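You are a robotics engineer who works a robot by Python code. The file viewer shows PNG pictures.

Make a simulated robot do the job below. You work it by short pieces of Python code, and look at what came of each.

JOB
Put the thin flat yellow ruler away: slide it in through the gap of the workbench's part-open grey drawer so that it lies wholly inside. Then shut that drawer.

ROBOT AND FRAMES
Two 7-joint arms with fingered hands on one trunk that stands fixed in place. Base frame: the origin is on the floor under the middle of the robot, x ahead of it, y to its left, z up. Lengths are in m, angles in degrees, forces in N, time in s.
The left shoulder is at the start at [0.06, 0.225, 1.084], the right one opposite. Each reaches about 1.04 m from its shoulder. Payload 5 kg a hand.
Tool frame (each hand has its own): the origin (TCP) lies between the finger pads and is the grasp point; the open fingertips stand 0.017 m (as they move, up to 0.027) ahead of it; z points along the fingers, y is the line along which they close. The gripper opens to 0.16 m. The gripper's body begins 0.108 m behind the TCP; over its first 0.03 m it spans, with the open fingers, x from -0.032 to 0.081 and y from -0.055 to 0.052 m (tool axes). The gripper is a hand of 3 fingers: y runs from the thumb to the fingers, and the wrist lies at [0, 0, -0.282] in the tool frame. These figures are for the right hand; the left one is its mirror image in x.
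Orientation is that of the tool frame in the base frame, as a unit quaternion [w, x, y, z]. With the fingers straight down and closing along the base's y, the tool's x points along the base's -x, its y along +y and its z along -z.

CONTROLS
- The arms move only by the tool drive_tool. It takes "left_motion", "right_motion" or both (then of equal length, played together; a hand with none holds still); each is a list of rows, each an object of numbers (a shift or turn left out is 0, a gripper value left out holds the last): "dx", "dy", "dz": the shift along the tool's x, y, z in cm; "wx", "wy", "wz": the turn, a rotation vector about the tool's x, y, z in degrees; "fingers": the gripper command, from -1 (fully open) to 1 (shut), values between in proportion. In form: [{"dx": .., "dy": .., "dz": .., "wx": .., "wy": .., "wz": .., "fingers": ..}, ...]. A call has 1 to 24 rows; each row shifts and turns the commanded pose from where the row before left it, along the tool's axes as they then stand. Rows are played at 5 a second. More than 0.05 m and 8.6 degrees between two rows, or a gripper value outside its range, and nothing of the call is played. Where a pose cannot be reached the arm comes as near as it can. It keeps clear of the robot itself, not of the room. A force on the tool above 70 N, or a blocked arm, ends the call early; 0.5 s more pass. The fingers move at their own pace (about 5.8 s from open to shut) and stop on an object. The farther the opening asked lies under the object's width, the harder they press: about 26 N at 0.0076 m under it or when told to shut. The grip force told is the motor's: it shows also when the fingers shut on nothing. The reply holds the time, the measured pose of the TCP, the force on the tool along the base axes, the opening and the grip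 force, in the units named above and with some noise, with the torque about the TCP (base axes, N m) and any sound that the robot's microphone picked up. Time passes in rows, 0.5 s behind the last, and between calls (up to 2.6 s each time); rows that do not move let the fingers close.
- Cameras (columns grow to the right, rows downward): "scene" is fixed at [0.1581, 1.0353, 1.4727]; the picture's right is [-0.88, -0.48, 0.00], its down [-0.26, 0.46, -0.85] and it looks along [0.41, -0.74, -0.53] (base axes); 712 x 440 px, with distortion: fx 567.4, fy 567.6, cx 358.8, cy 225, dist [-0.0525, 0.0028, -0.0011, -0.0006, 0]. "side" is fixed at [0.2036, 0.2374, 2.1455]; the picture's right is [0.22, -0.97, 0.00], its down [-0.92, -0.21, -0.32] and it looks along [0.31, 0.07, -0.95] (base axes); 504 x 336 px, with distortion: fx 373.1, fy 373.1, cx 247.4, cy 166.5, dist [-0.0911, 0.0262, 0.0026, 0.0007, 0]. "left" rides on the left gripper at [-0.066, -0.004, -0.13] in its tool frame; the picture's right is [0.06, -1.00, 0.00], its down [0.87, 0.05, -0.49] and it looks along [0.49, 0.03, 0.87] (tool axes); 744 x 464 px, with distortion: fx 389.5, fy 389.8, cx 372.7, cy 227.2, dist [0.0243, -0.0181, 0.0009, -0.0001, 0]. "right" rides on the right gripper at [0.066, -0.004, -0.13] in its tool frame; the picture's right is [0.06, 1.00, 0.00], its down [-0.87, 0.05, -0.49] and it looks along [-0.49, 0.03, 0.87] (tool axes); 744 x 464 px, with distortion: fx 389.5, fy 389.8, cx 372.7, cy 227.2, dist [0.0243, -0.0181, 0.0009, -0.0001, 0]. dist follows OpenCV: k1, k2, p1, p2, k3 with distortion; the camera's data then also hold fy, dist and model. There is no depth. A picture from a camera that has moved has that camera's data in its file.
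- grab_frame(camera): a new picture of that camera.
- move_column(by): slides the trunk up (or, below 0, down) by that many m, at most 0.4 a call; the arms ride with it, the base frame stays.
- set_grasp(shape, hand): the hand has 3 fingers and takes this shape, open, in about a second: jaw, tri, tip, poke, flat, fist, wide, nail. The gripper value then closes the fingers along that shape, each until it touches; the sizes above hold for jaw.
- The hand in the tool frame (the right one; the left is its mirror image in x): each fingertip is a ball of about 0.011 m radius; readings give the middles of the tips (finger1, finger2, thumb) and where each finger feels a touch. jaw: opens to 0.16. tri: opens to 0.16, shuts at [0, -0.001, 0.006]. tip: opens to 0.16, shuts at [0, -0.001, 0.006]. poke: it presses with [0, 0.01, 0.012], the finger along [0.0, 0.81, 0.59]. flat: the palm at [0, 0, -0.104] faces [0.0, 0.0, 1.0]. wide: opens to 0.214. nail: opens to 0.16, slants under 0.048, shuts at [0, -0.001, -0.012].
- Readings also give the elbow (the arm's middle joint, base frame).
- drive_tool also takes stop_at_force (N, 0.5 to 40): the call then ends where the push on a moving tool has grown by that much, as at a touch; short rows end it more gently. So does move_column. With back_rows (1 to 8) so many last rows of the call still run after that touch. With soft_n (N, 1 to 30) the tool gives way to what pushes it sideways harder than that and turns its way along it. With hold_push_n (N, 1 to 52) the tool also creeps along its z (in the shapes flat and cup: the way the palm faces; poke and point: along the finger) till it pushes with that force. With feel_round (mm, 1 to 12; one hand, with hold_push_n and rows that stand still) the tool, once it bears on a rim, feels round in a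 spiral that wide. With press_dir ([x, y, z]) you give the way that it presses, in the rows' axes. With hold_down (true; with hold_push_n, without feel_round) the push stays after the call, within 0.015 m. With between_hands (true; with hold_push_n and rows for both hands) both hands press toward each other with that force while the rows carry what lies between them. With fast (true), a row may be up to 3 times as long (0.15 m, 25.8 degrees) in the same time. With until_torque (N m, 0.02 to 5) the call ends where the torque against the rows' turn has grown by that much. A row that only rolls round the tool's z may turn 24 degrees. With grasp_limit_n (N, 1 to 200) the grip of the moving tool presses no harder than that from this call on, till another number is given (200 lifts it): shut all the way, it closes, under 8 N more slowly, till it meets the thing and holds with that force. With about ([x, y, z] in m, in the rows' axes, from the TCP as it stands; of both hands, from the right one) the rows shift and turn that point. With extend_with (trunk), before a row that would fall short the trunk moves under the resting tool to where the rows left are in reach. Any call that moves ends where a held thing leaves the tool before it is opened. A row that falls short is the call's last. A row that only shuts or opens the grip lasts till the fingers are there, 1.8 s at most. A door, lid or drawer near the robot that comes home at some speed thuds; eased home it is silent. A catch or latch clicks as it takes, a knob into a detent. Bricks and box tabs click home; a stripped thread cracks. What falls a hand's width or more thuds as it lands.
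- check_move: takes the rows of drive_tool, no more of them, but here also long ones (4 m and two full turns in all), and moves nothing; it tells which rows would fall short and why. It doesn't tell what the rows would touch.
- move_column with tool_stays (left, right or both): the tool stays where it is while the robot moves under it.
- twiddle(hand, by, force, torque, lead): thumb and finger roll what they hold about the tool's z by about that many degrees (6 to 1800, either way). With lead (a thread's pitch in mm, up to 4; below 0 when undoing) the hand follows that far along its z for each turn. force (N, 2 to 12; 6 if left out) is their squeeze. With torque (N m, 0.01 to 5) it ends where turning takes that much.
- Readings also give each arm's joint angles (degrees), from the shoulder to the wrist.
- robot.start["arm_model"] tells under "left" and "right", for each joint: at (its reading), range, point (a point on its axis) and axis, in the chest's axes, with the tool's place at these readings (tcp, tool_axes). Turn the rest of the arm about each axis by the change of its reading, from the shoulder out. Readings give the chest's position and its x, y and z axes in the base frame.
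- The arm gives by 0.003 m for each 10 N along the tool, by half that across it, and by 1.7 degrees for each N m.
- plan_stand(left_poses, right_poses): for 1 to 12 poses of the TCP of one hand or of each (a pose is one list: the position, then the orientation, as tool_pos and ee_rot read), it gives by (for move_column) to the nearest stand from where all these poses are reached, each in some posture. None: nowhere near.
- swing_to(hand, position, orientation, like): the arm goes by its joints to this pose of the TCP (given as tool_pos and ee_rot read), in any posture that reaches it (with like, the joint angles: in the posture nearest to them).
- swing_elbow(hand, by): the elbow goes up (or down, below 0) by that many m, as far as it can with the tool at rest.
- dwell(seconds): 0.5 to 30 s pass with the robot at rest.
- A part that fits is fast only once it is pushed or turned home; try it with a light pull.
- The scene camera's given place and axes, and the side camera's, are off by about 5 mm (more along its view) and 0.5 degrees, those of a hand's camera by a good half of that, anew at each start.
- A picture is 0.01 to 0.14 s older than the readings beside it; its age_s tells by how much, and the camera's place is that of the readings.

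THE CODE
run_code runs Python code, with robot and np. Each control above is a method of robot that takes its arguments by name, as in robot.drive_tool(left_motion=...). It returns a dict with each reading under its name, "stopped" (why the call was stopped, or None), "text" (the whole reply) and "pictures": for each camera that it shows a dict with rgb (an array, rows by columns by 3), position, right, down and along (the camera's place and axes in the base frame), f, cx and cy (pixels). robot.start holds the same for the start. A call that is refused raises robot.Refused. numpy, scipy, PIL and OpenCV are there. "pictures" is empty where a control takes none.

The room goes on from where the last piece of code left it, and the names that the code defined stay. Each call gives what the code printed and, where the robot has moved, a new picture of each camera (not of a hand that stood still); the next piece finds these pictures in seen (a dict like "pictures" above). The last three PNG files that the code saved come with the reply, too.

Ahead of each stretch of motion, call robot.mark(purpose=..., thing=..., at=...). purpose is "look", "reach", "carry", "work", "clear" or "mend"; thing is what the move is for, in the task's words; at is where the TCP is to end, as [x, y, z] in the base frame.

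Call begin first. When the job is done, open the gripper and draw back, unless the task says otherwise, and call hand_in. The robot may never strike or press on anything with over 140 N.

Request:
begin()

```text
The code runs in /workdir/runs/start0.
t: 0.0
left_tool_pos: [0.4935, 0.5523, 1.0918]
left_ee_rot: [0.0, 0.001, 1.0, 0.0]
left_ft_force: [-0.4, 0.4, 0.2]
left_moment: [0.0, -0.02, -0.01]
left_gripper_width: 0.1598
left_grip_force: 0.0
left_shape: jaw
left_fingertips: [[-0.0146, 0.0907, 0.0063], [0.0154, 0.0912, 0.006], [0.0003, -0.0928, 0.0041]]
left_joint angles: [21.0, 12.6, -5.9, 83.8, -43.5, 89.4, 40.3]
left_elbow: [0.1745, 0.4008, 1.4275]
right_tool_pos: [0.5271, 0.0663, 1.0798]
right_ee_rot: [0.0, 0.001, 1.0, -0.001]
right_ft_force: [0.1, -0.2, 0.9]
right_moment: [-0.01, 0.03, 0.0]
right_gripper_width: 0.16
right_grip_force: 0.2
right_shape: jaw
right_fingertips: [[0.0147, 0.0895, 0.0067], [-0.0153, 0.09, 0.0066], [0.0001, -0.0917, 0.0046]]
right_joint angles: [-39.8, 36.3, -2.4, 83.3, -40.5, 87.3, -71.8]
right_elbow: [0.2679, -0.166, 1.4268]
trunk travel left (down, up): [-0.472, 0.118]
chest position: [0.0001, 0.0001, 1.0857]
chest axes: [[1.0, 0.0, -0.0001], [0.0, 1.0, -0.0001], [0.0001, 0.0001, 1.0]]
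at 0 s; pictures: scene, right, left, side
```

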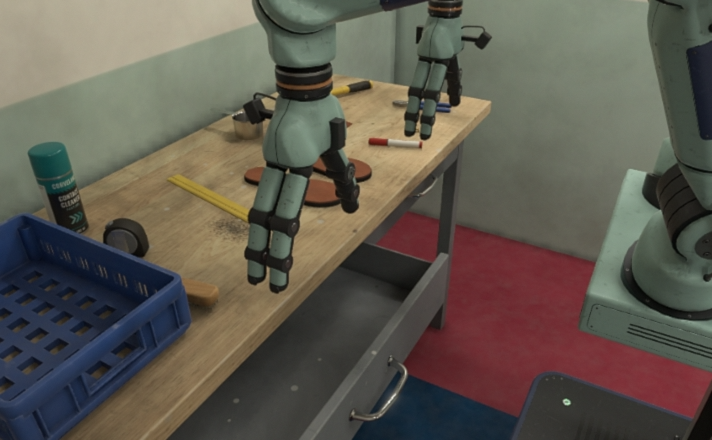

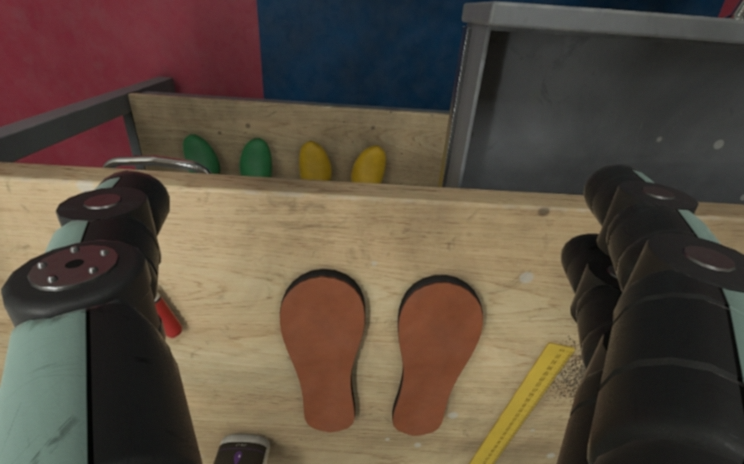

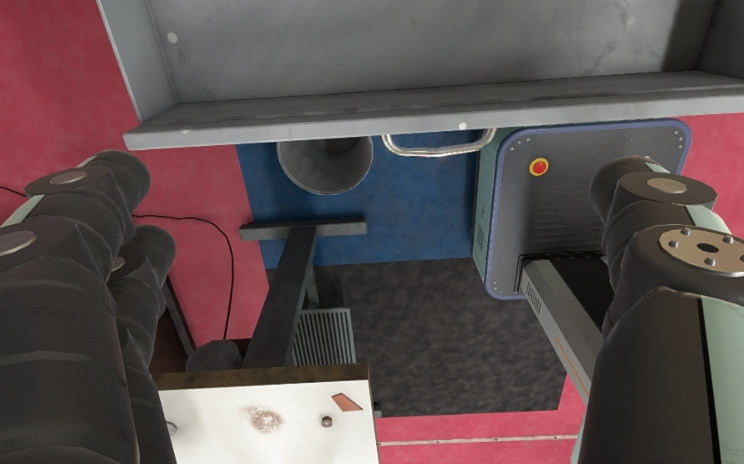

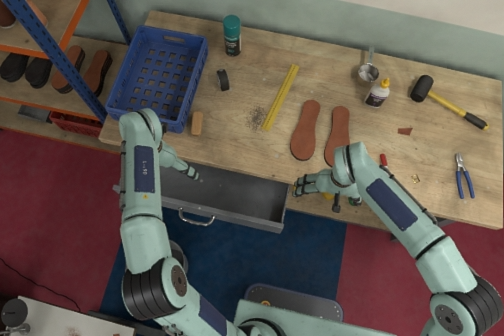

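```python
import cv2, json
from PIL import Image
S=robot.start
print(S.keys())
for k,v in S['pictures'].items():
    print(k,{a:(b if a!='rgb' else b.shape) for a,b in v.items()})
print(S['arm_model'])
def up(img,name,box=None,s=3):
    a=img if box is None else img[box[1]:box[3],box[0]:box[2]]
    Image.fromarray(cv2.resize(np.ascontiguousarray(a),None,fx=s,fy=s,interpolation=cv2.INTER_CUBIC)).save(name)
P0=S['pictures']
up(P0['side']['rgb'],'side.png',s=3)
up(P0['scene']['rgb'],'scene.png',s=2)
up(P0['right']['rgb'],'right.png',s=2)
```

```text
dict_keys(['stopped', 'text', 't', 'left_tool_pos', 'left_ee_rot', 'left_ft_force', 'left_moment', 'left_gripper_width', 'left_grip_force', 'left_shape', 'left_fingertips', 'left_joint angles', 'left_elbow', 'right_tool_pos', 'right_ee_rot', 'right_ft_force', 'right_moment', 'right_gripper_width', 'right_grip_force', 'right_shape', 'right_fingertips', 'right_joint angles', 'right_elbow', 'trunk travel left (down, up)', 'chest position', 'chest axes', 'pictures', 'arm_model'])
scene {'position': array([0.1581, 1.0353, 1.4727]), 'right': array([-0.8757, -0.4828,  0.    ]), 'down': array([-0.256 ,  0.4644, -0.8478]), 'along': array([ 0.4093, -0.7425, -0.5302]), 'f': 567.4, 'cx': 358.8, 'cy': 225.0, 'fy': 567.6, 'dist': array([-0.0525,  0.0028, -0.0011, -0.0006,  0.    ]), 'model': 'radial', 'age_s': 0.085, 'rgb': (440, 712, 3)}
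right {'position': array([0.4604, 0.0621, 1.2069]), 'right': array([-0.0621,  0.9981, -0.0011]), 'down': array([0.8689, 0.0546, 0.4919]), 'along': array([ 0.4911,  0.0296, -0.8706]), 'f': 389.5, 'cx': 372.7, 'cy': 227.2, 'fy': 389.8, 'dist': array([ 0.0243, -0.0181,  0.0009, -0.0001,  0.    ]), 'model': 'radial', 'age_s': 0.029, 'rgb': (464, 744, 3)}
left {'position': array([0.5585, 0.5472, 1.2221]), 'right': array([-6.220e-02, -9.981e-01, -8.000e-04]), 'down': array([-0.8699,  0.0537,  0.4903]), 'along': array([-0.4893,  0.0312, -0.8716]), 'f': 389.5, 'cx': 372.7, 'cy': 227.2, 'fy': 389.8, 'dist': array([ 0.0243, -0.0181,  0.0009, -0.0001,  0.    ]), 'model': 'radial', 'age_s': 0.043, 'rgb': (464, 744, 3)}
side {'position': array([0.2036, 0.2374, 2.1455]), 'right': array([ 0.2248, -0.9744,  0.    ]), 'down': array([-0.9229, -0.2129, -0.3207]), 'along': array([ 0.3125,  0.0721, -0.9472]), 'f': 373.1, 'cx': 247.4, 'cy': 166.5, 'fy': 373.1, 'dist': array([-0.0911,  0.0262,  0.0026,  0.0007,  0.    ]), 'model': 'radial', 'age_s': 0.096, 'rgb': (336, 504, 3)}
{'left': {'at': [20.97, 12.61, -5.87, 83.82, -43.51, 89.4, 40.28], 'range': [[-129.0, 129.0], [-84.0, 118.0], [-147.0, 147.0], [2.0, 147.0], [-164.0, 164.0], [-164.0, 164.0], [-172.0, 172.0]], 'point': [[0.0599, 0.1661, -0.1618], [0.0599, 0.2247, -0.0014], [0.0845, 0.2738, 0.1059], [0.1756, 0.4018, 0.3423], [0.2801, 0.4595, 0.349], [0.4932, 0.5516, 0.2871], [0.4932, 0.5516, 0.2171]], 'axis': [[-0.0001, 0.3428, 0.9394], [-0.3578, 0.8772, -0.3201], [-0.2038, -0.4079, -0.89], [-0.4491, 0.8467, -0.2852], [-0.8868, -0.3835, 0.2579], [-0.6606, 0.5598, 0.5002], [-0.0001, -0.0001, 1.0]], 'slides': [False, False, False, False, False, False, False], 'tcp': [0.4932, 0.5517, 0.0053], 'tool_axes': [[-1.0, 0.0, -0.0001], [0.0, 1.0, 0.0001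], [0.0001, 0.0001, -1.0]]}, 'right': {'at': [-39.81, 36.35, -2.39, 83.33, -40.46, 87.33, -71.82], 'range': [[-129.0, 129.0], [-84.0, 118.0], [-147.0, 147.0], [2.0, 147.0], [-164.0, 164.0], [-164.0, 164.0], [-172.0, 172.0]], 'point': [[0.0599, -0.1664, -0.1619], [0.0599, -0.225, -0.0014], [0.1148, -0.2153, 0.1054], [0.2678, -0.1672, 0.3396], [0.3609, -0.0922, 0.3434], [0.5275, 0.0668, 0.2749], [0.5275, 0.0668, 0.2049]], 'axis': [[0.0001, 0.343, -0.9393], [-0.6403, 0.7215, 0.2635], [0.4552, 0.0802, 0.8868], [-0.614, 0.7496, 0.2474], [0.6933, 0.6619, -0.2848], [-0.2697, 0.823, -0.4999], [0.0, 0.0004, -1.0]], 'slides': [False, False, False, False, False, False, False], 'tcp': [0.5275, 0.0669, -0.0068], 'tool_axes': [[-1.0, 0.0004, 0.0], [0.0004, 1.0, 0.0004], [0.0, 0.0004, -1.0]]}}
at 0 s; pictures: side.png, scene.png, right.png
```

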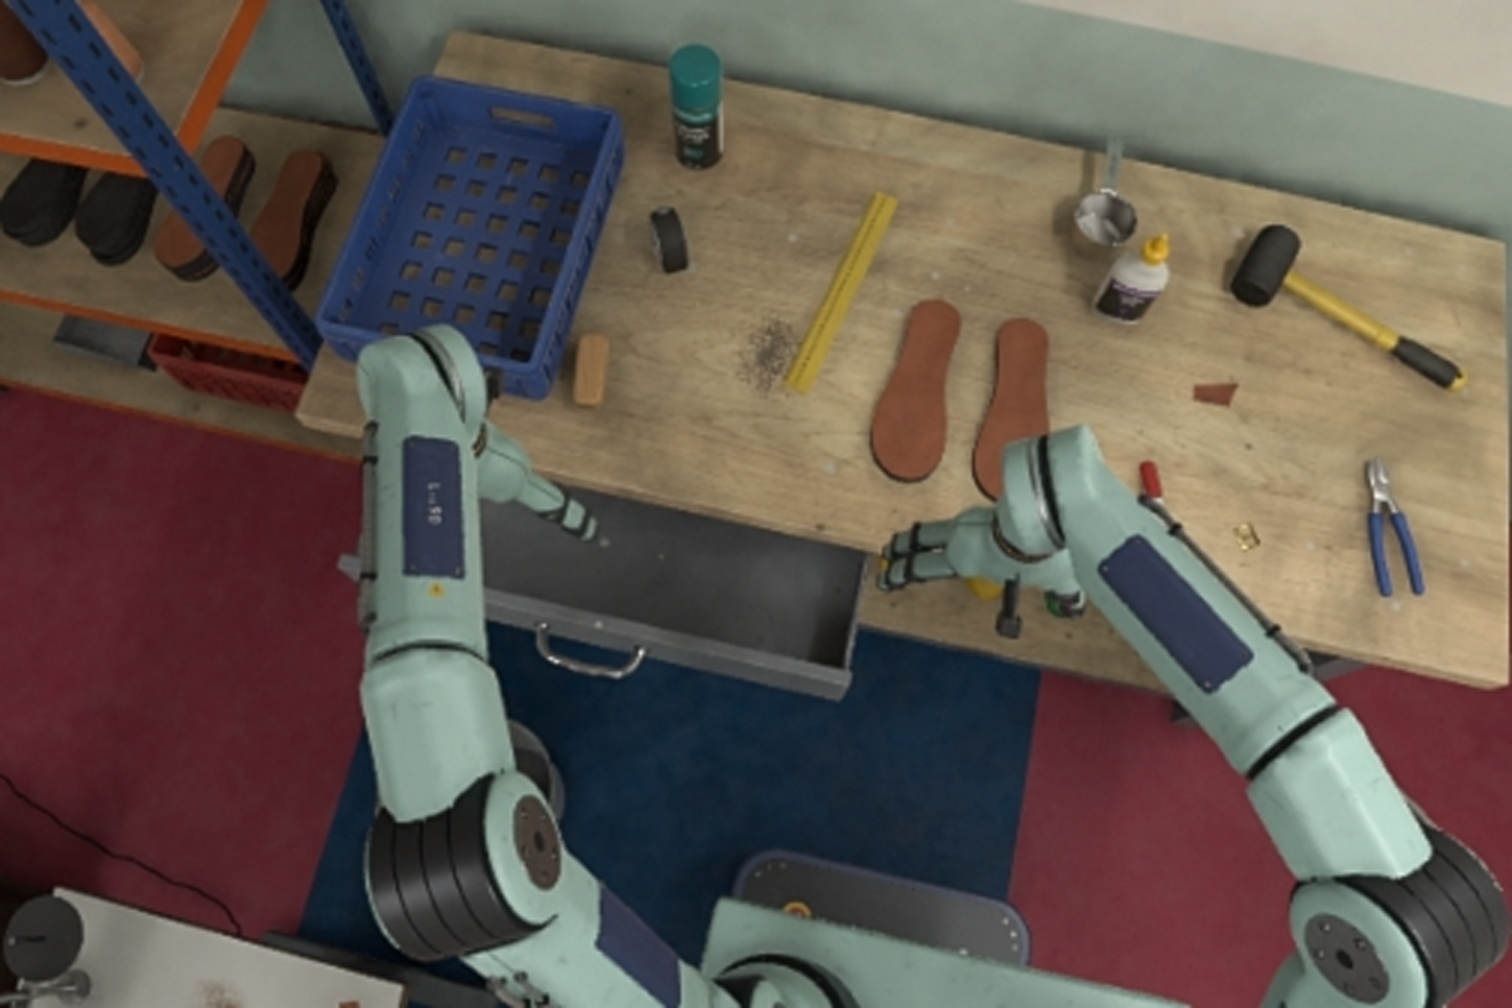

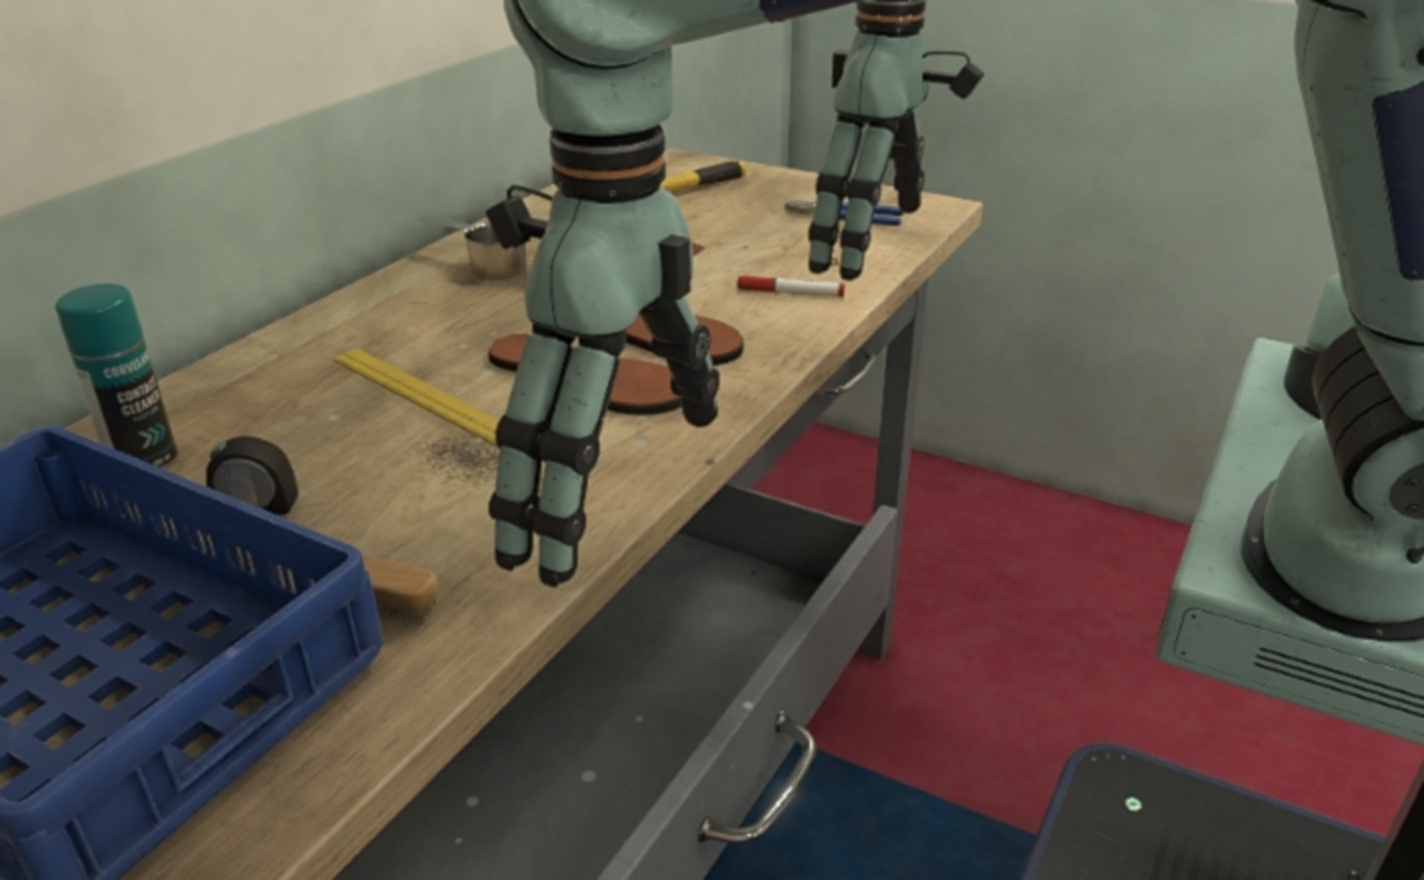

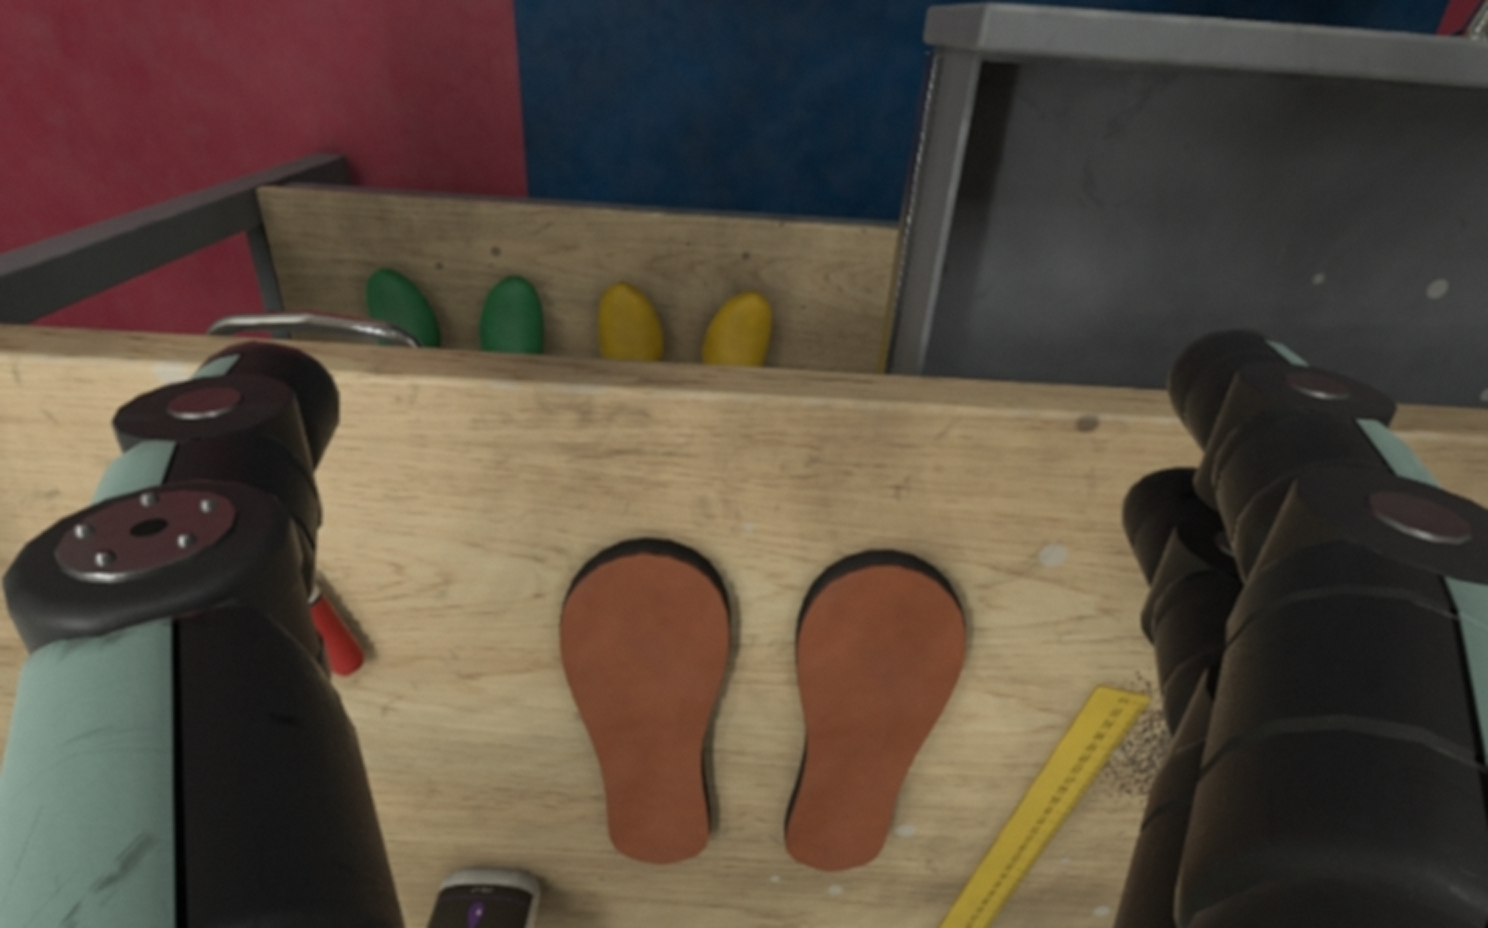

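```python
def ray(c,uv):
    K=np.array([[c['f'],0,c['cx']],[0,c.get('fy',c['f']),c['cy']],[0,0,1]])
    p=cv2.undistortPointsIter(np.array([[uv]],float),K,np.array(c['dist'],float),None,None,(cv2.TERM_CRITERIA_COUNT|cv2.TERM_CRITERIA_EPS,50,1e-9))[0,0]
    d=p[0]*np.array(c['right'])+p[1]*np.array(c['down'])+np.array(c['along'])
    return np.array(c['position'],float),d/np.linalg.norm(d)
def proj(c,P):
    P=np.atleast_2d(P)-np.array(c['position'])
    X=np.stack([P@np.array(c['right']),P@np.array(c['down']),P@np.array(c['along'])],1)
    K=np.array([[c['f'],0,c['cx']],[0,c.get('fy',c['f']),c['cy']],[0,0,1]])
    uv,_=cv2.projectPoints(X.astype(float),np.zeros(3),np.zeros(3),K,np.array(c['dist'],float))
    return uv[:,0]
def onz(c,uv,z):
    o,d=ray(c,uv); return o+d*(z-o[2])/d[2]
def tri(obs):
    A=np.zeros((3,3));b=np.zeros(3);R=[]
    for c,uv in obs:
        o,d=ray(c,uv);M=np.eye(3)-np.outer(d,d);A+=M;b+=M@o;R.append((o,M))
    p=np.linalg.solve(A,b)
    return p,[round(float(np.linalg.norm(M@(p-o))),4) for o,M in R]
np.set_printoptions(precision=4,suppress=True)
def U(x,y,s): return ((x+.5)/s-.5,(y+.5)/s-.5)
sd,sc,rt,lf=P0['side'],P0['scene'],P0['right'],P0['left']
print('ruler far L',tri([(sd,U(877,192,3)),(sc,U(334,358,2))]))
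print('ruler far R',tri([(sd,U(897,198,3)),(sc,U(357,349,2))]))
print('ruler near L',tri([(sd,U(785,384,3)),(rt,U(1151,696,2))]))
print('ruler near R',tri([(sd,U(806,393,3)),(rt,U(1097,686,2))]))
print('knot',tri([(sd,U(820,527,3)),(rt,U(1087,424,2)),(sc,U(709,461,2))]))
print('spot',tri([(sd,U(829,467,3)),(rt,U(1053,555,2)),(sc,U(642,443,2))]))
print('drawer spot',tri([(sd,U(604,542,3)),(rt,U(1437,289,2)),(sc,U(589,776,2))]))
print('drawer spot',tri([(rt,U(1437,289,2)),(sc,U(589,776,2))]))
print('drawer spot2',tri([(rt,U(1318,278,2)),(sc,U(639,718,2))]))
print('front spot',tri([(sd,U(598,624,3)),(lf,(463,126)),(sc,U(748,706,2))]))
print('front R corner',tri([(sd,U(848,677,3)),(rt,U(988,5,2)),(sc,U(897,508,2))]))
up(lf['rgb'],'left.png',s=2)
up(sd['rgb'],'side.png',box=(100,130,310,250),s=7)
up(sc['rgb'],'scene.png',box=(230,200,480,440),s=5)
```

```text
ruler far L (array([1.0764, 0.2579, 0.8912]), [0.0005, 0.0005])
ruler far R (array([1.0709, 0.2297, 0.892 ]), [0.0013, 0.0013])
ruler near L (array([0.7826, 0.3155, 0.8836]), [0.0033, 0.0033])
ruler near R (array([0.78  , 0.2867, 0.8789]), [0.005, 0.005])
knot (array([0.6118, 0.2333, 0.8836]), [0.0056, 0.0055, 0.0016])
spot (array([0.6867, 0.237 , 0.8843]), [0.0059, 0.0057, 0.0023])
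drawer spot (array([0.5783, 0.5064, 0.7274]), [0.0071, 0.0069, 0.0034])
drawer spot (array([0.5813, 0.502 , 0.7266]), [0.0032, 0.0032])
drawer spot2 (array([0.5793, 0.4243, 0.7275]), [0.0029, 0.0029])
front spot (array([0.4473, 0.467 , 0.8395]), [0.0044, 0.0048, 0.0024])
front R corner (array([0.4477, 0.1627, 0.8409]), [0.0057, 0.0052, 0.0062])
at 0 s; pictures: left.png, side.png, scene.png
```

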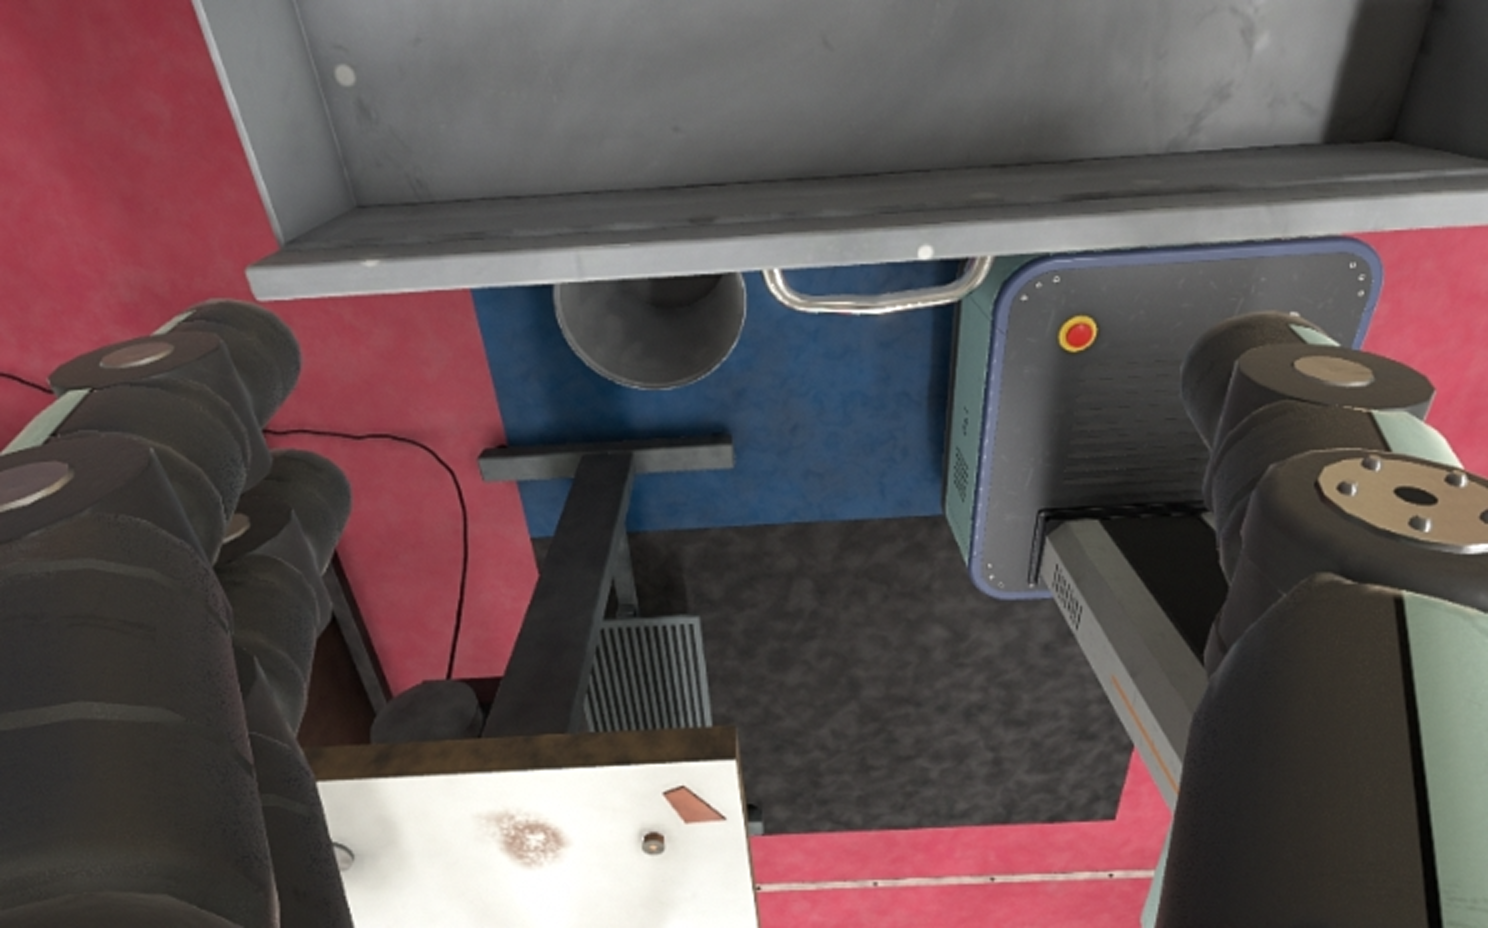

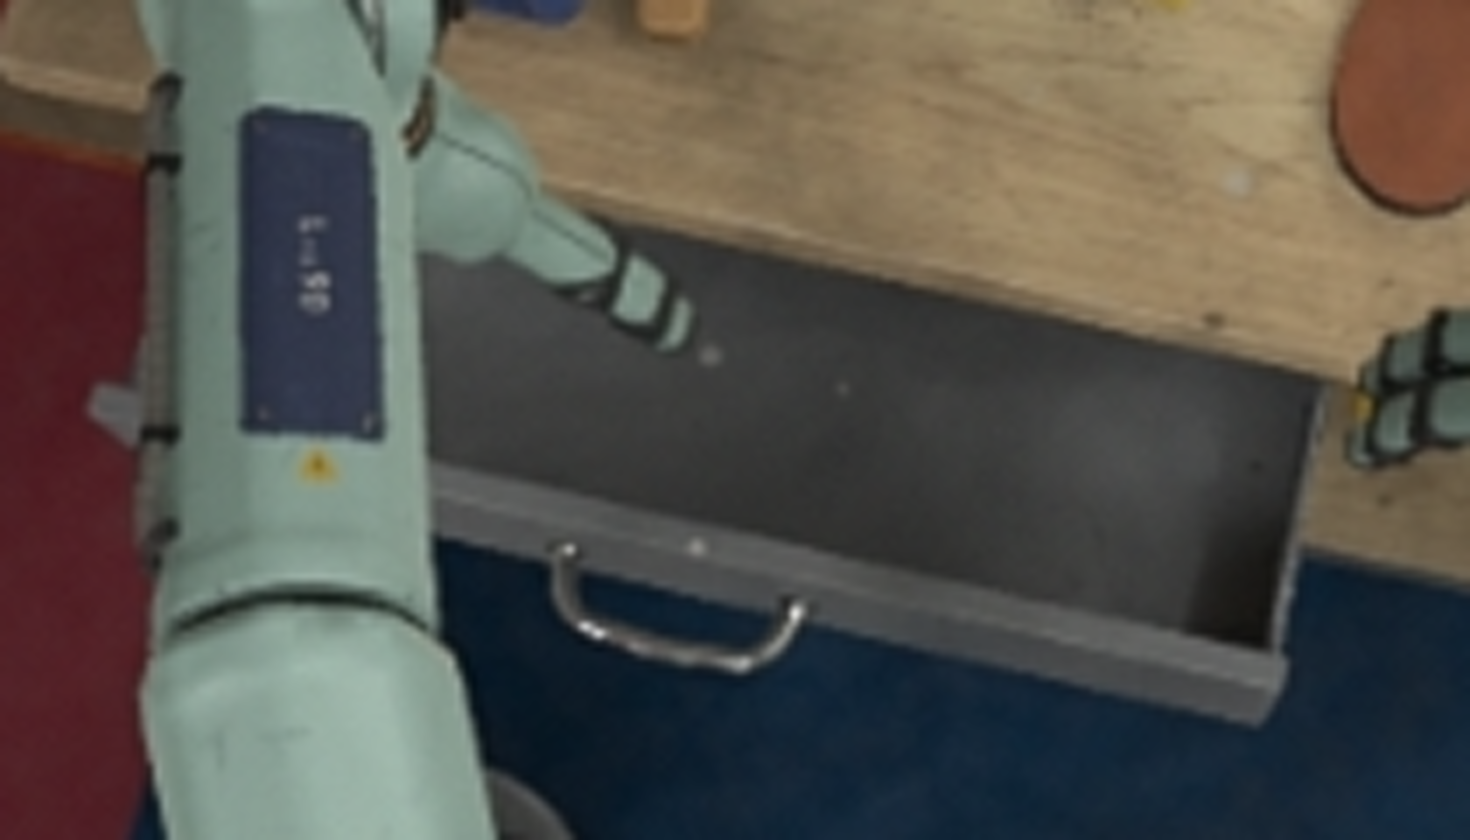

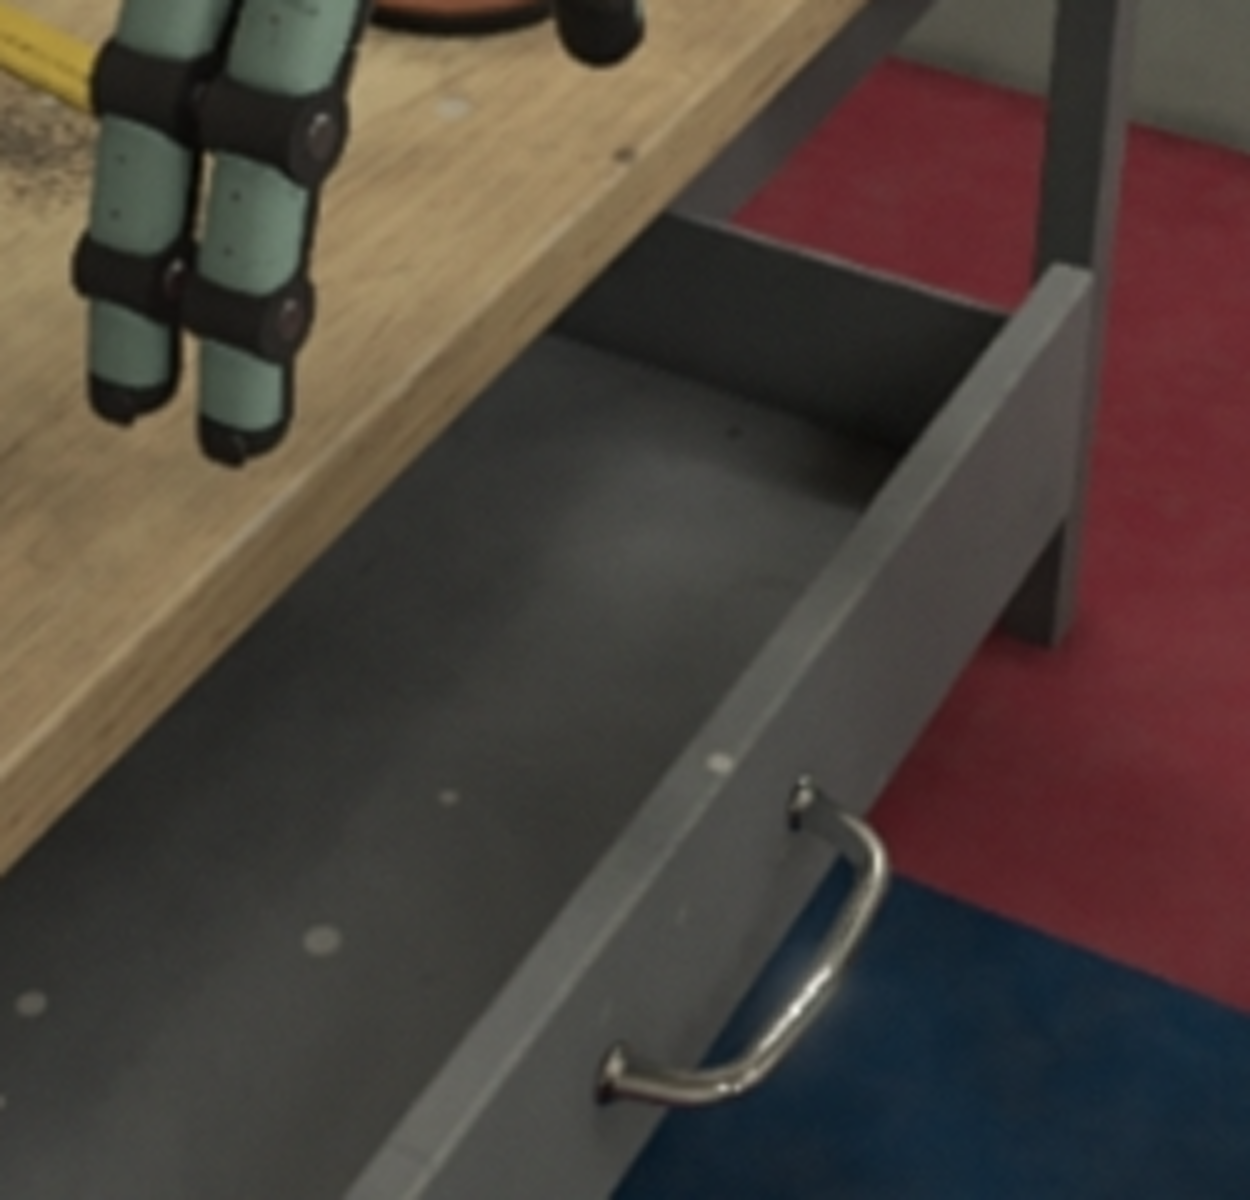

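```python
def avg(cam,n=6):
    fr=[robot.grab_frame(camera=cam)['pictures'][cam] for i in range(n)]
    c=dict(fr[-1]); c['rgb']=np.mean([f['rgb'].astype(float) for f in fr],0).round().astype(np.uint8); return c
sd=avg('side');sc=avg('scene')
up(sd['rgb'],'a.png',box=(230,50,360,180),s=8)
up(sc['rgb'],'b.png',box=(150,150,290,240),s=10)
up(rt['rgb'],'c.png',box=(440,320,610,464),s=7)
```

```text
at 0 s; pictures: a.png, b.png, c.png
```

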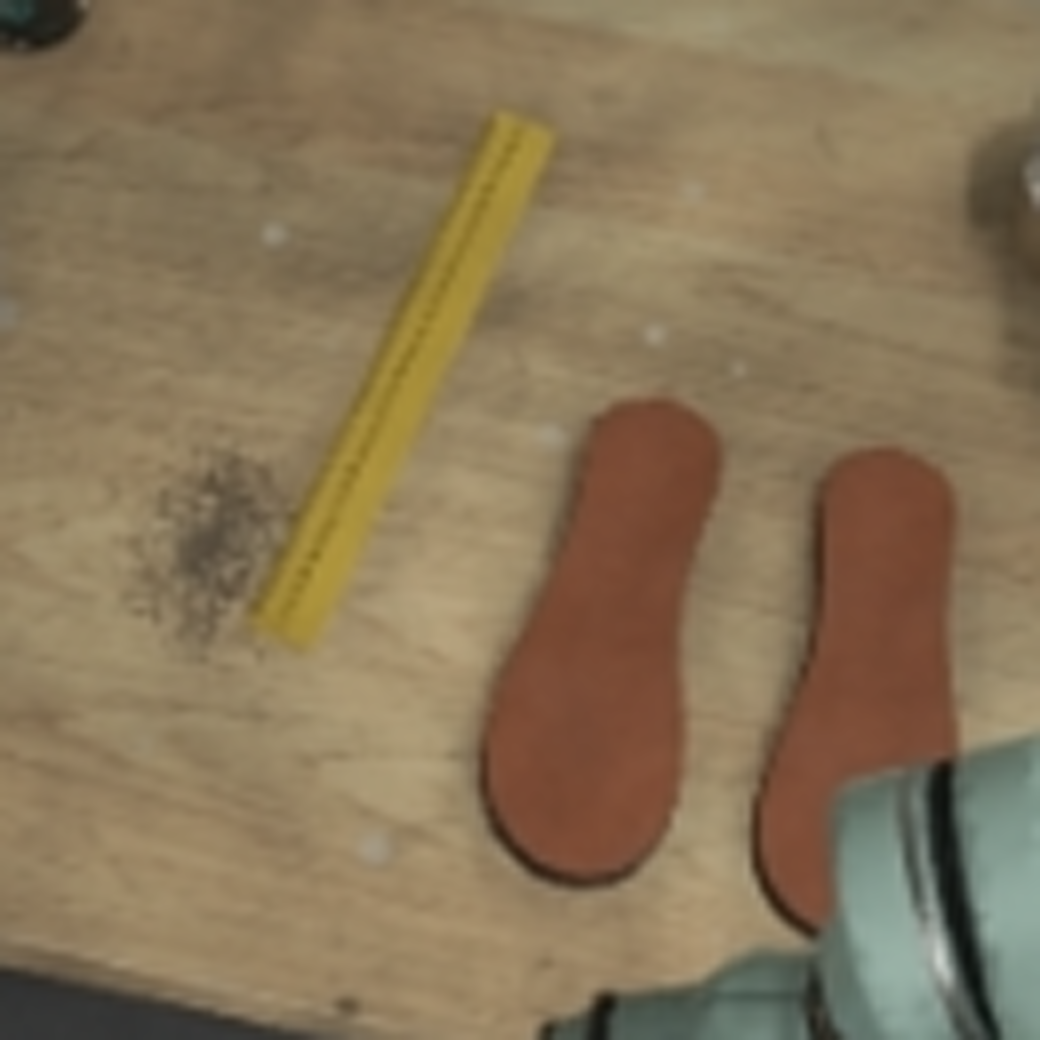

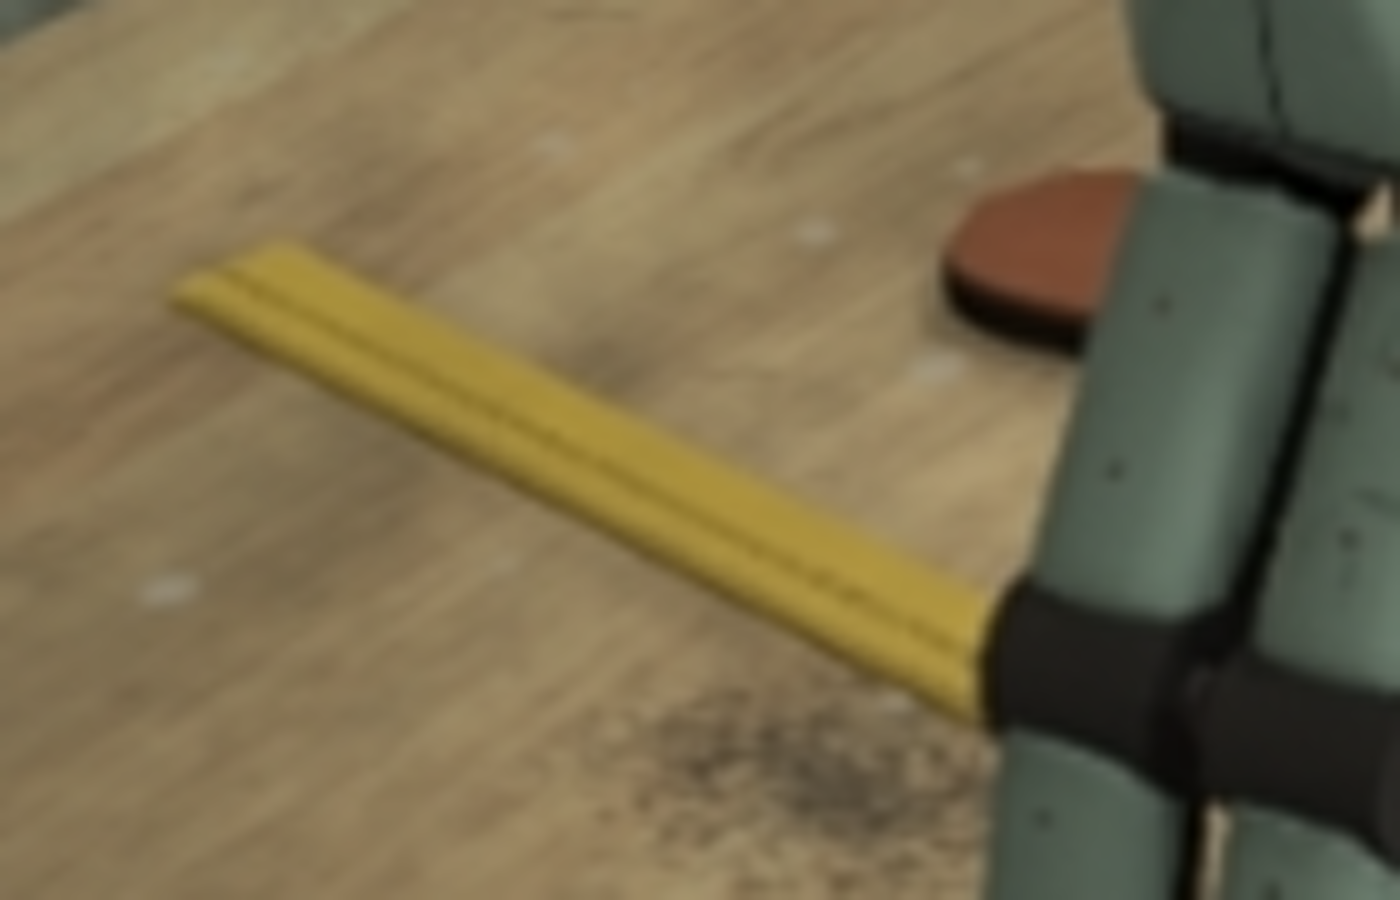

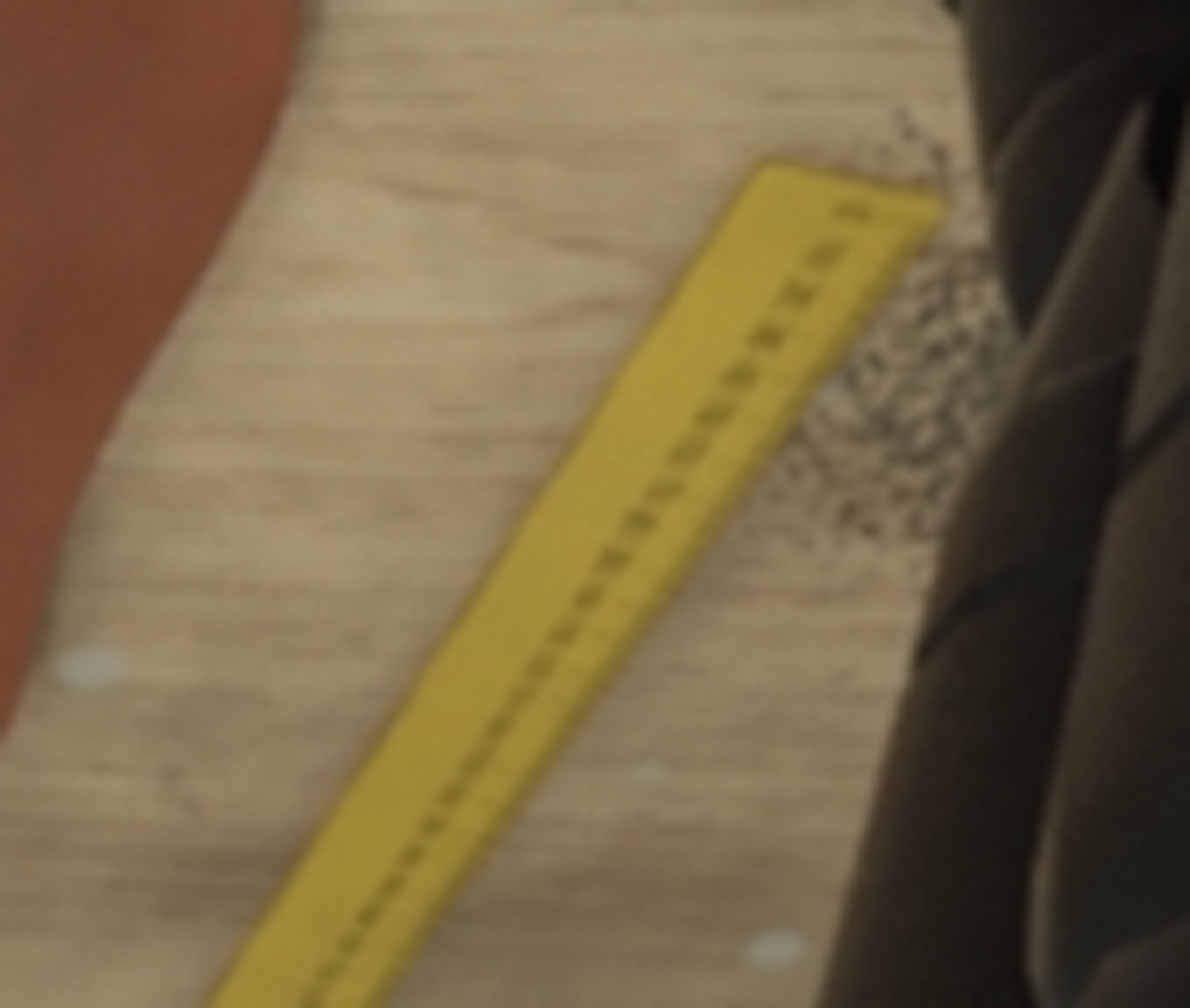

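```python
from scipy.optimize import least_squares
from scipy.spatial.transform import Rotation as Rot, Slerp
def Z(x,y,s,x0,y0): u=U(x,y,s); return (u[0]+x0,u[1]+y0)
def blob(c,uv,r=5,sg=1,ch=2):
    g=c['rgb'][:,:,ch].astype(float)*sg
    x0,y0=int(round(uv[0])),int(round(uv[1]))
    ys,xs=np.mgrid[y0-r:y0+r+1,x0-r:x0+r+1]
    w=g[ys,xs]; bg=np.median(w); w=np.clip(w-bg-0.35*(w.max()-bg),0,None)
    return ((w*xs).sum()/w.sum(),(w*ys).sum()/w.sum())
cams={'sd':sd,'sc':sc,'rt':rt,'lf':lf}
A=lambda x,y:Z(x,y,8,230,50); B=lambda x,y:Z(x,y,10,150,150); C=lambda x,y:Z(x,y,7,440,320)
D=lambda x,y:Z(x,y,7,100,130); E=lambda x,y:Z(x,y,5,230,200)
F={
 's1':('T',{'sd':A(274,234),'sc':B(168,590),'rt':C(776,948)}),
 's2':('T',{'sd':A(551,435),'sc':B(940,369),'rt':C(88,667)}),
 's3':('T',{'sd':A(654,333),'sc':B(815,233),'rt':U(835,890,2)}),
 's4':('T',{'sd':A(740,368),'sc':B(965,166),'rt':U(775,878,2)}),
 's5':('T',{'sd':A(375,849),'sc':E(452,106),'rt':U(1053,555,2)}),
 'knot':('T',{'sd':A(347,1005),'sc':E(624,155),'rt':U(1087,424,2)}),
 'rfl':('R',{'sd':A(501,108),'sc':B(166,293)}),
 'rfr':('R',{'sd':A(556,130),'sc':B(281,237)}),
 'rnl':('R',{'sd':A(250,624),'rt':C(951,200)}),
 'rnr':('R',{'sd':A(308,652),'rt':C(763,161)}),
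 'd1':('D',{'sd':D(709,354),'sc':E(322,940),'rt':U(1437,289,2)}),
 'd2':('D',{'sd':D(843,387),'sc':E(448,797),'rt':U(1318,278,2)}),
 'd3':('D',{'sd':D(1256,465),'sc':E(734,432)}),
 'fs':('F',{'sd':D(697,546),'sc':E(720,763),'lf':U(925,252,2)}),
 'fr':('F',{'sd':D(1284,677),'sc':E(1092,274),'rt':U(990,6,2)}),
 'estop':(None,{'sd':U(797,912,3),'lf':U(1077,334,2)}),
 'hl':(None,{'sd':D(565,551),'sc':E(610,1072)}),
 'hr':(None,{'sd':D(798,606),'sc':E(802,802)}),
}
del F['estop']
def adj(c,p):
    R=Rot.from_rotvec(p[3:]).as_matrix(); d=dict(c)
    d['position']=np.array(c['position'])+p[:3]
    for k in('right','down','along'): d[k]=R@np.array(c[k])
    return d
names=list(F); cn=list(cams)
x0=np.concatenate([np.zeros(24),[.885,.727,.84]]+[tri([(cams[k],v) for k,v in F[n][1].items()])[0] for n in names])
def res(x):
    r=[];cc={}
    for i,k in enumerate(cn):
        p=x[6*i:6*i+6]; s=1 if k in('sd','sc') else .55
        r+=list(p[:3]/(.004*s))+list(p[3:]/(np.radians(.4)*s)); cc[k]=adj(cams[k],p)
    zz={'T':x[24],'R':x[24]+.002,'D':x[25],'F':x[26]}
    for j,n in enumerate(names):
        P=x[27+3*j:30+3*j]
        if F[n][0]: r.append((P[2]-zz[F[n][0]])/.0005)
        for k,v in F[n][1].items(): r+=list((proj(cc[k],P)[0]-v)/.4)
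    return np.array(r)
o=least_squares(res,x0,x_scale=.01); x=o.x
print(o.cost,x[:24].reshape(4,6),x[24:27]); cov=np.linalg.inv(o.jac.T@o.jac); print(np.sqrt(np.diag(cov))[24:33])
PT={n:x[27+3*j:30+3*j] for j,n in enumerate(names)}
for n in names: print(n,PT[n])
CC={k:adj(cams[k],x[6*i:6*i+6]) for i,k in enumerate(cn)}; camfix={k:x[6*i:6*i+6] for i,k in enumerate(cn)}
zt,zd,zf=x[24:27]
print('bench edge',[onz(CC['rt'],U(*p,2),zt) for p in[(400,377),(800,397),(1440,432)]],[onz(CC['sc'],E(*p),zt) for p in[(0,780),(400,385),(800,5)]])
print('front top',[onz(CC['lf'],U(*p,2),zf) for p in[(247,268),(257,301),(1480,192),(1480,224)]])
print('floor corners',[onz(CC['lf'],U(*p,2),zd) for p in[(356,206),(1395,141)]])
print('handle',tri([(CC['sd'],D(665,651)),(CC['lf'],U(880,303,2)),(CC['sc'],E(825,975))]))
def quat(R): q=R.as_quat(); return [q[3],q[0],q[1],q[2]]
def Rq(q): return Rot.from_quat([q[1],q[2],q[3],q[0]])
Rdown=Rq([0,0,1,0])
near=(PT['rnl']+PT['rnr'])/2; far=(PT['rfl']+PT['rfr'])/2; u=(far-near); L=np.linalg.norm(u); u/=L; hd=np.degrees(np.arctan2(u[1],u[0])); print(near,far,L,hd)
for s_ in (0.02,0.03,0.04,.05,0.06,0.08,0.1,0.12,0.15):
    for tilt in (0,5,10,15,20,25,30):
        R=Rot.from_euler('z',hd,degrees=True)*Rot.from_euler('y',-tilt,degrees=True)*Rdown
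        p=near+u*s_+[0,0,.005]
        r=robot.plan_stand(left_poses=[list(map(float,p))+list(map(float,quat(R)))])
        if r.get('by') is not None: print(s_,tilt,r['text']); break
```

```text
14.490574667836697 [[-0.0007  0.0007  0.0004 -0.0034 -0.0052 -0.0012]
 [ 0.0017 -0.0008 -0.0019  0.0033 -0.0001  0.005 ]
 [-0.0008 -0.0006  0.0007  0.0011  0.0033  0.0008]
 [ 0.0005  0.0006 -0.0003  0.0007 -0.0006 -0.0001]] [0.8777 0.7238 0.8351]
[0.0028 0.0032 0.0028 0.003  0.0024 0.0028 0.0028 0.0023 0.0028]
s1 [0.9994 0.3495 0.8777]
s2 [0.9204 0.1957 0.8777]
s3 [0.9879 0.1573 0.8777]
s4 [0.9779 0.1143 0.8777]
s5 [0.6938 0.2366 0.8778]
knot [0.6174 0.2334 0.8776]
rfl [1.0961 0.254  0.8796]
rfr [1.0906 0.2232 0.8798]
rnl [0.7883 0.3174 0.8798]
rnr [0.7819 0.2846 0.8796]
d1 [0.5825 0.507  0.7238]
d2 [0.5807 0.4291 0.7237]
d3 [0.5887 0.1923 0.7239]
fs [0.4519 0.4662 0.8351]
fr [0.4499 0.1619 0.835 ]
hl [0.446  0.5456 0.7781]
hr [0.4458 0.4166 0.7768]
bench edge [array([ 0.6134, -0.0874,  0.8777]), array([0.6119, 0.0964, 0.8777]), array([0.6109, 0.4008, 0.8777])] [array([0.6105, 0.6116, 0.8777]), array([0.6127, 0.3981, 0.8777]), array([0.6101, 0.0962, 0.8777])]
front top [array([0.4644, 0.8038, 0.8351]), array([0.4474, 0.8051, 0.8351]), array([0.4642, 0.2044, 0.8351]), array([0.4488, 0.1986, 0.8351])]
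floor corners [array([0.4711, 0.7959, 0.7238]), array([0.4698, 0.1679, 0.7238])]
handle (array([0.4063, 0.4787, 0.7757]), [0.0012, 0.0005, 0.0007])
[0.7851 0.301  0.8797] [1.0933 0.2386 0.8797] 0.31445509294914187 -11.441705791553371
0.02 10 by: 0.0
0.03 10 by: 0.0
0.04 10 by: 0.1
0.05 15 by: 0.0
0.06 15 by: 0.0
0.08 20 by: 0.0
0.1 25 by: 0.0
0.12 30 by: 0.0
at 0 s; pictures: scene, side
```

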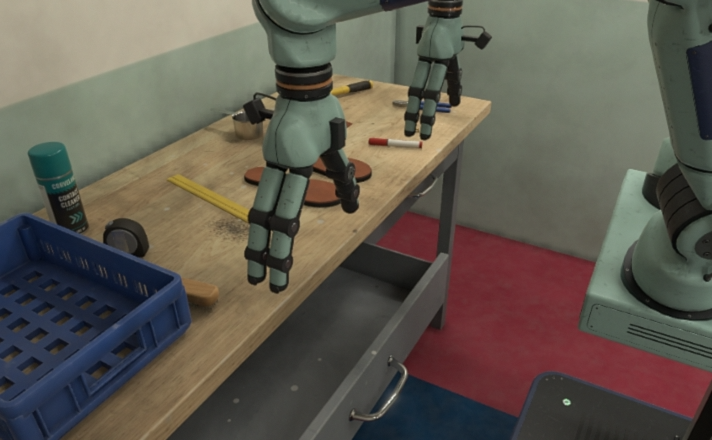

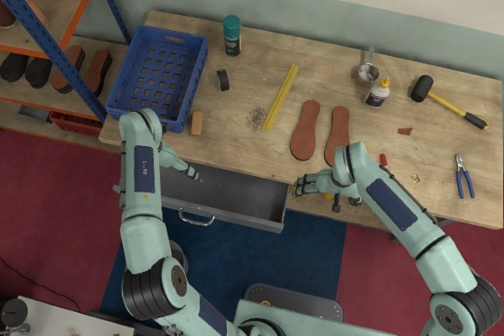

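```python
def gam(im,g=.6): return (255*(im/255.)**g).astype(np.uint8)
up(gam(sc['rgb']),'a.png',box=(230,140,380,305),s=7)
up(gam(sd['rgb']),'b.png',box=(150,130,215,190),s=14)
def rows_to(p0,R0,p1,R1):
    d=R0.inv().apply(np.array(p1)-p0)*100; w=np.degrees((R0.inv()*R1).as_rotvec())
    return dict(dx=float(d[0]),dy=float(d[1]),dz=float(d[2]),wx=float(w[0]),wy=float(w[1]),wz=float(w[2]))
def ori(yaw,tilt=0,roll=0): return Rot.from_euler('z',yaw,degrees=True)*Rot.from_euler('y',-tilt,degrees=True)*Rot.from_euler('x',roll,degrees=True)*Rdown
p0=np.array(S['left_tool_pos']);R0=Rq(S['left_ee_rot'])
for p,R in [(near+u*.02+[0,0,.01],ori(hd,0)),(near+u*.035+[0,0,.01],ori(hd,0)),(near+u*.035+[0,0,.02],ori(hd,20)),([.74,.31,.88],ori(hd,0)),([.72,.32,.88],ori(hd,0)),([.535,.45,.73],ori(-90,0))]:
    print(np.array(p),robot.check_move(left_motion=[rows_to(p0,R0,p,R)])['text'])
for n,pt in dict(sole=A(482,770),soletip=A(580,886),brush=U(607,340,3),brush2=U(600,405,3),tape=U(688,265,3),crate=U(548,398,3)).items(): print(n,onz(CC['sd'],pt,zt))
print('other handle',[onz(CC['rt'],U(*p,2),.777) for p in[(250,321),(310,322),(370,328)]])
```

```text
[0.8047 0.2971 0.8897] every row is in reach
left fingertips at the last pose, as now bent (base frame): [[0.838, 0.383, 0.883], [0.808, 0.389, 0.883], [0.787, 0.207, 0.884]]
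[0.8194 0.2941 0.8897] left hand would fall short: row 1 (row 1: the arm is stretched; short by 0.011 m and 0.0 degrees; no clear posture reaches the last pose from here; it does with the tool turned by [8.0, -12.0, 0.0] degrees about the base axes; with extend_with the robot looks for a place from which the rows are in reach)
left fingertips at the last pose, as now bent (base frame): [[0.852, 0.38, 0.883], [0.823, 0.386, 0.883], [0.802, 0.204, 0.884]]
[0.8194 0.2941 0.8997] every row is in reach
left fingertips at the last pose, as now bent (base frame): [[0.854, 0.38, 0.898], [0.826, 0.386, 0.888], [0.803, 0.204, 0.894]]
[0.74 0.31 0.88] every row is in reach
left fingertips at the last pose, as now bent (base frame): [[0.773, 0.396, 0.873], [0.743, 0.402, 0.873], [0.722, 0.22, 0.874]]
[0.72 0.32 0.88] every row is in reach
left fingertips at the last pose, as now bent (base frame): [[0.753, 0.406, 0.873], [0.723, 0.412, 0.873], [0.702, 0.23, 0.874]]
[0.535 0.45  0.73 ] every row is in reach
left fingertips at the last pose, as now bent (base frame): [[0.626, 0.435, 0.723], [0.626, 0.465, 0.723], [0.443, 0.449, 0.724]]
sole [0.742  0.1963 0.8777]
soletip [0.6964 0.1424 0.8777]
brush [0.7992 0.5459 0.8777]
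brush2 [0.7106 0.5306 0.8777]
tape [0.9278 0.4723 0.8777]
crate [0.7053 0.5962 0.8777]
other handle [array([ 0.6305, -0.213 ,  0.777 ]), array([ 0.6289, -0.179 ,  0.777 ]), array([ 0.6303, -0.1454,  0.777 ])]
at 0 s; pictures: scene, side, a.png, b.png
```

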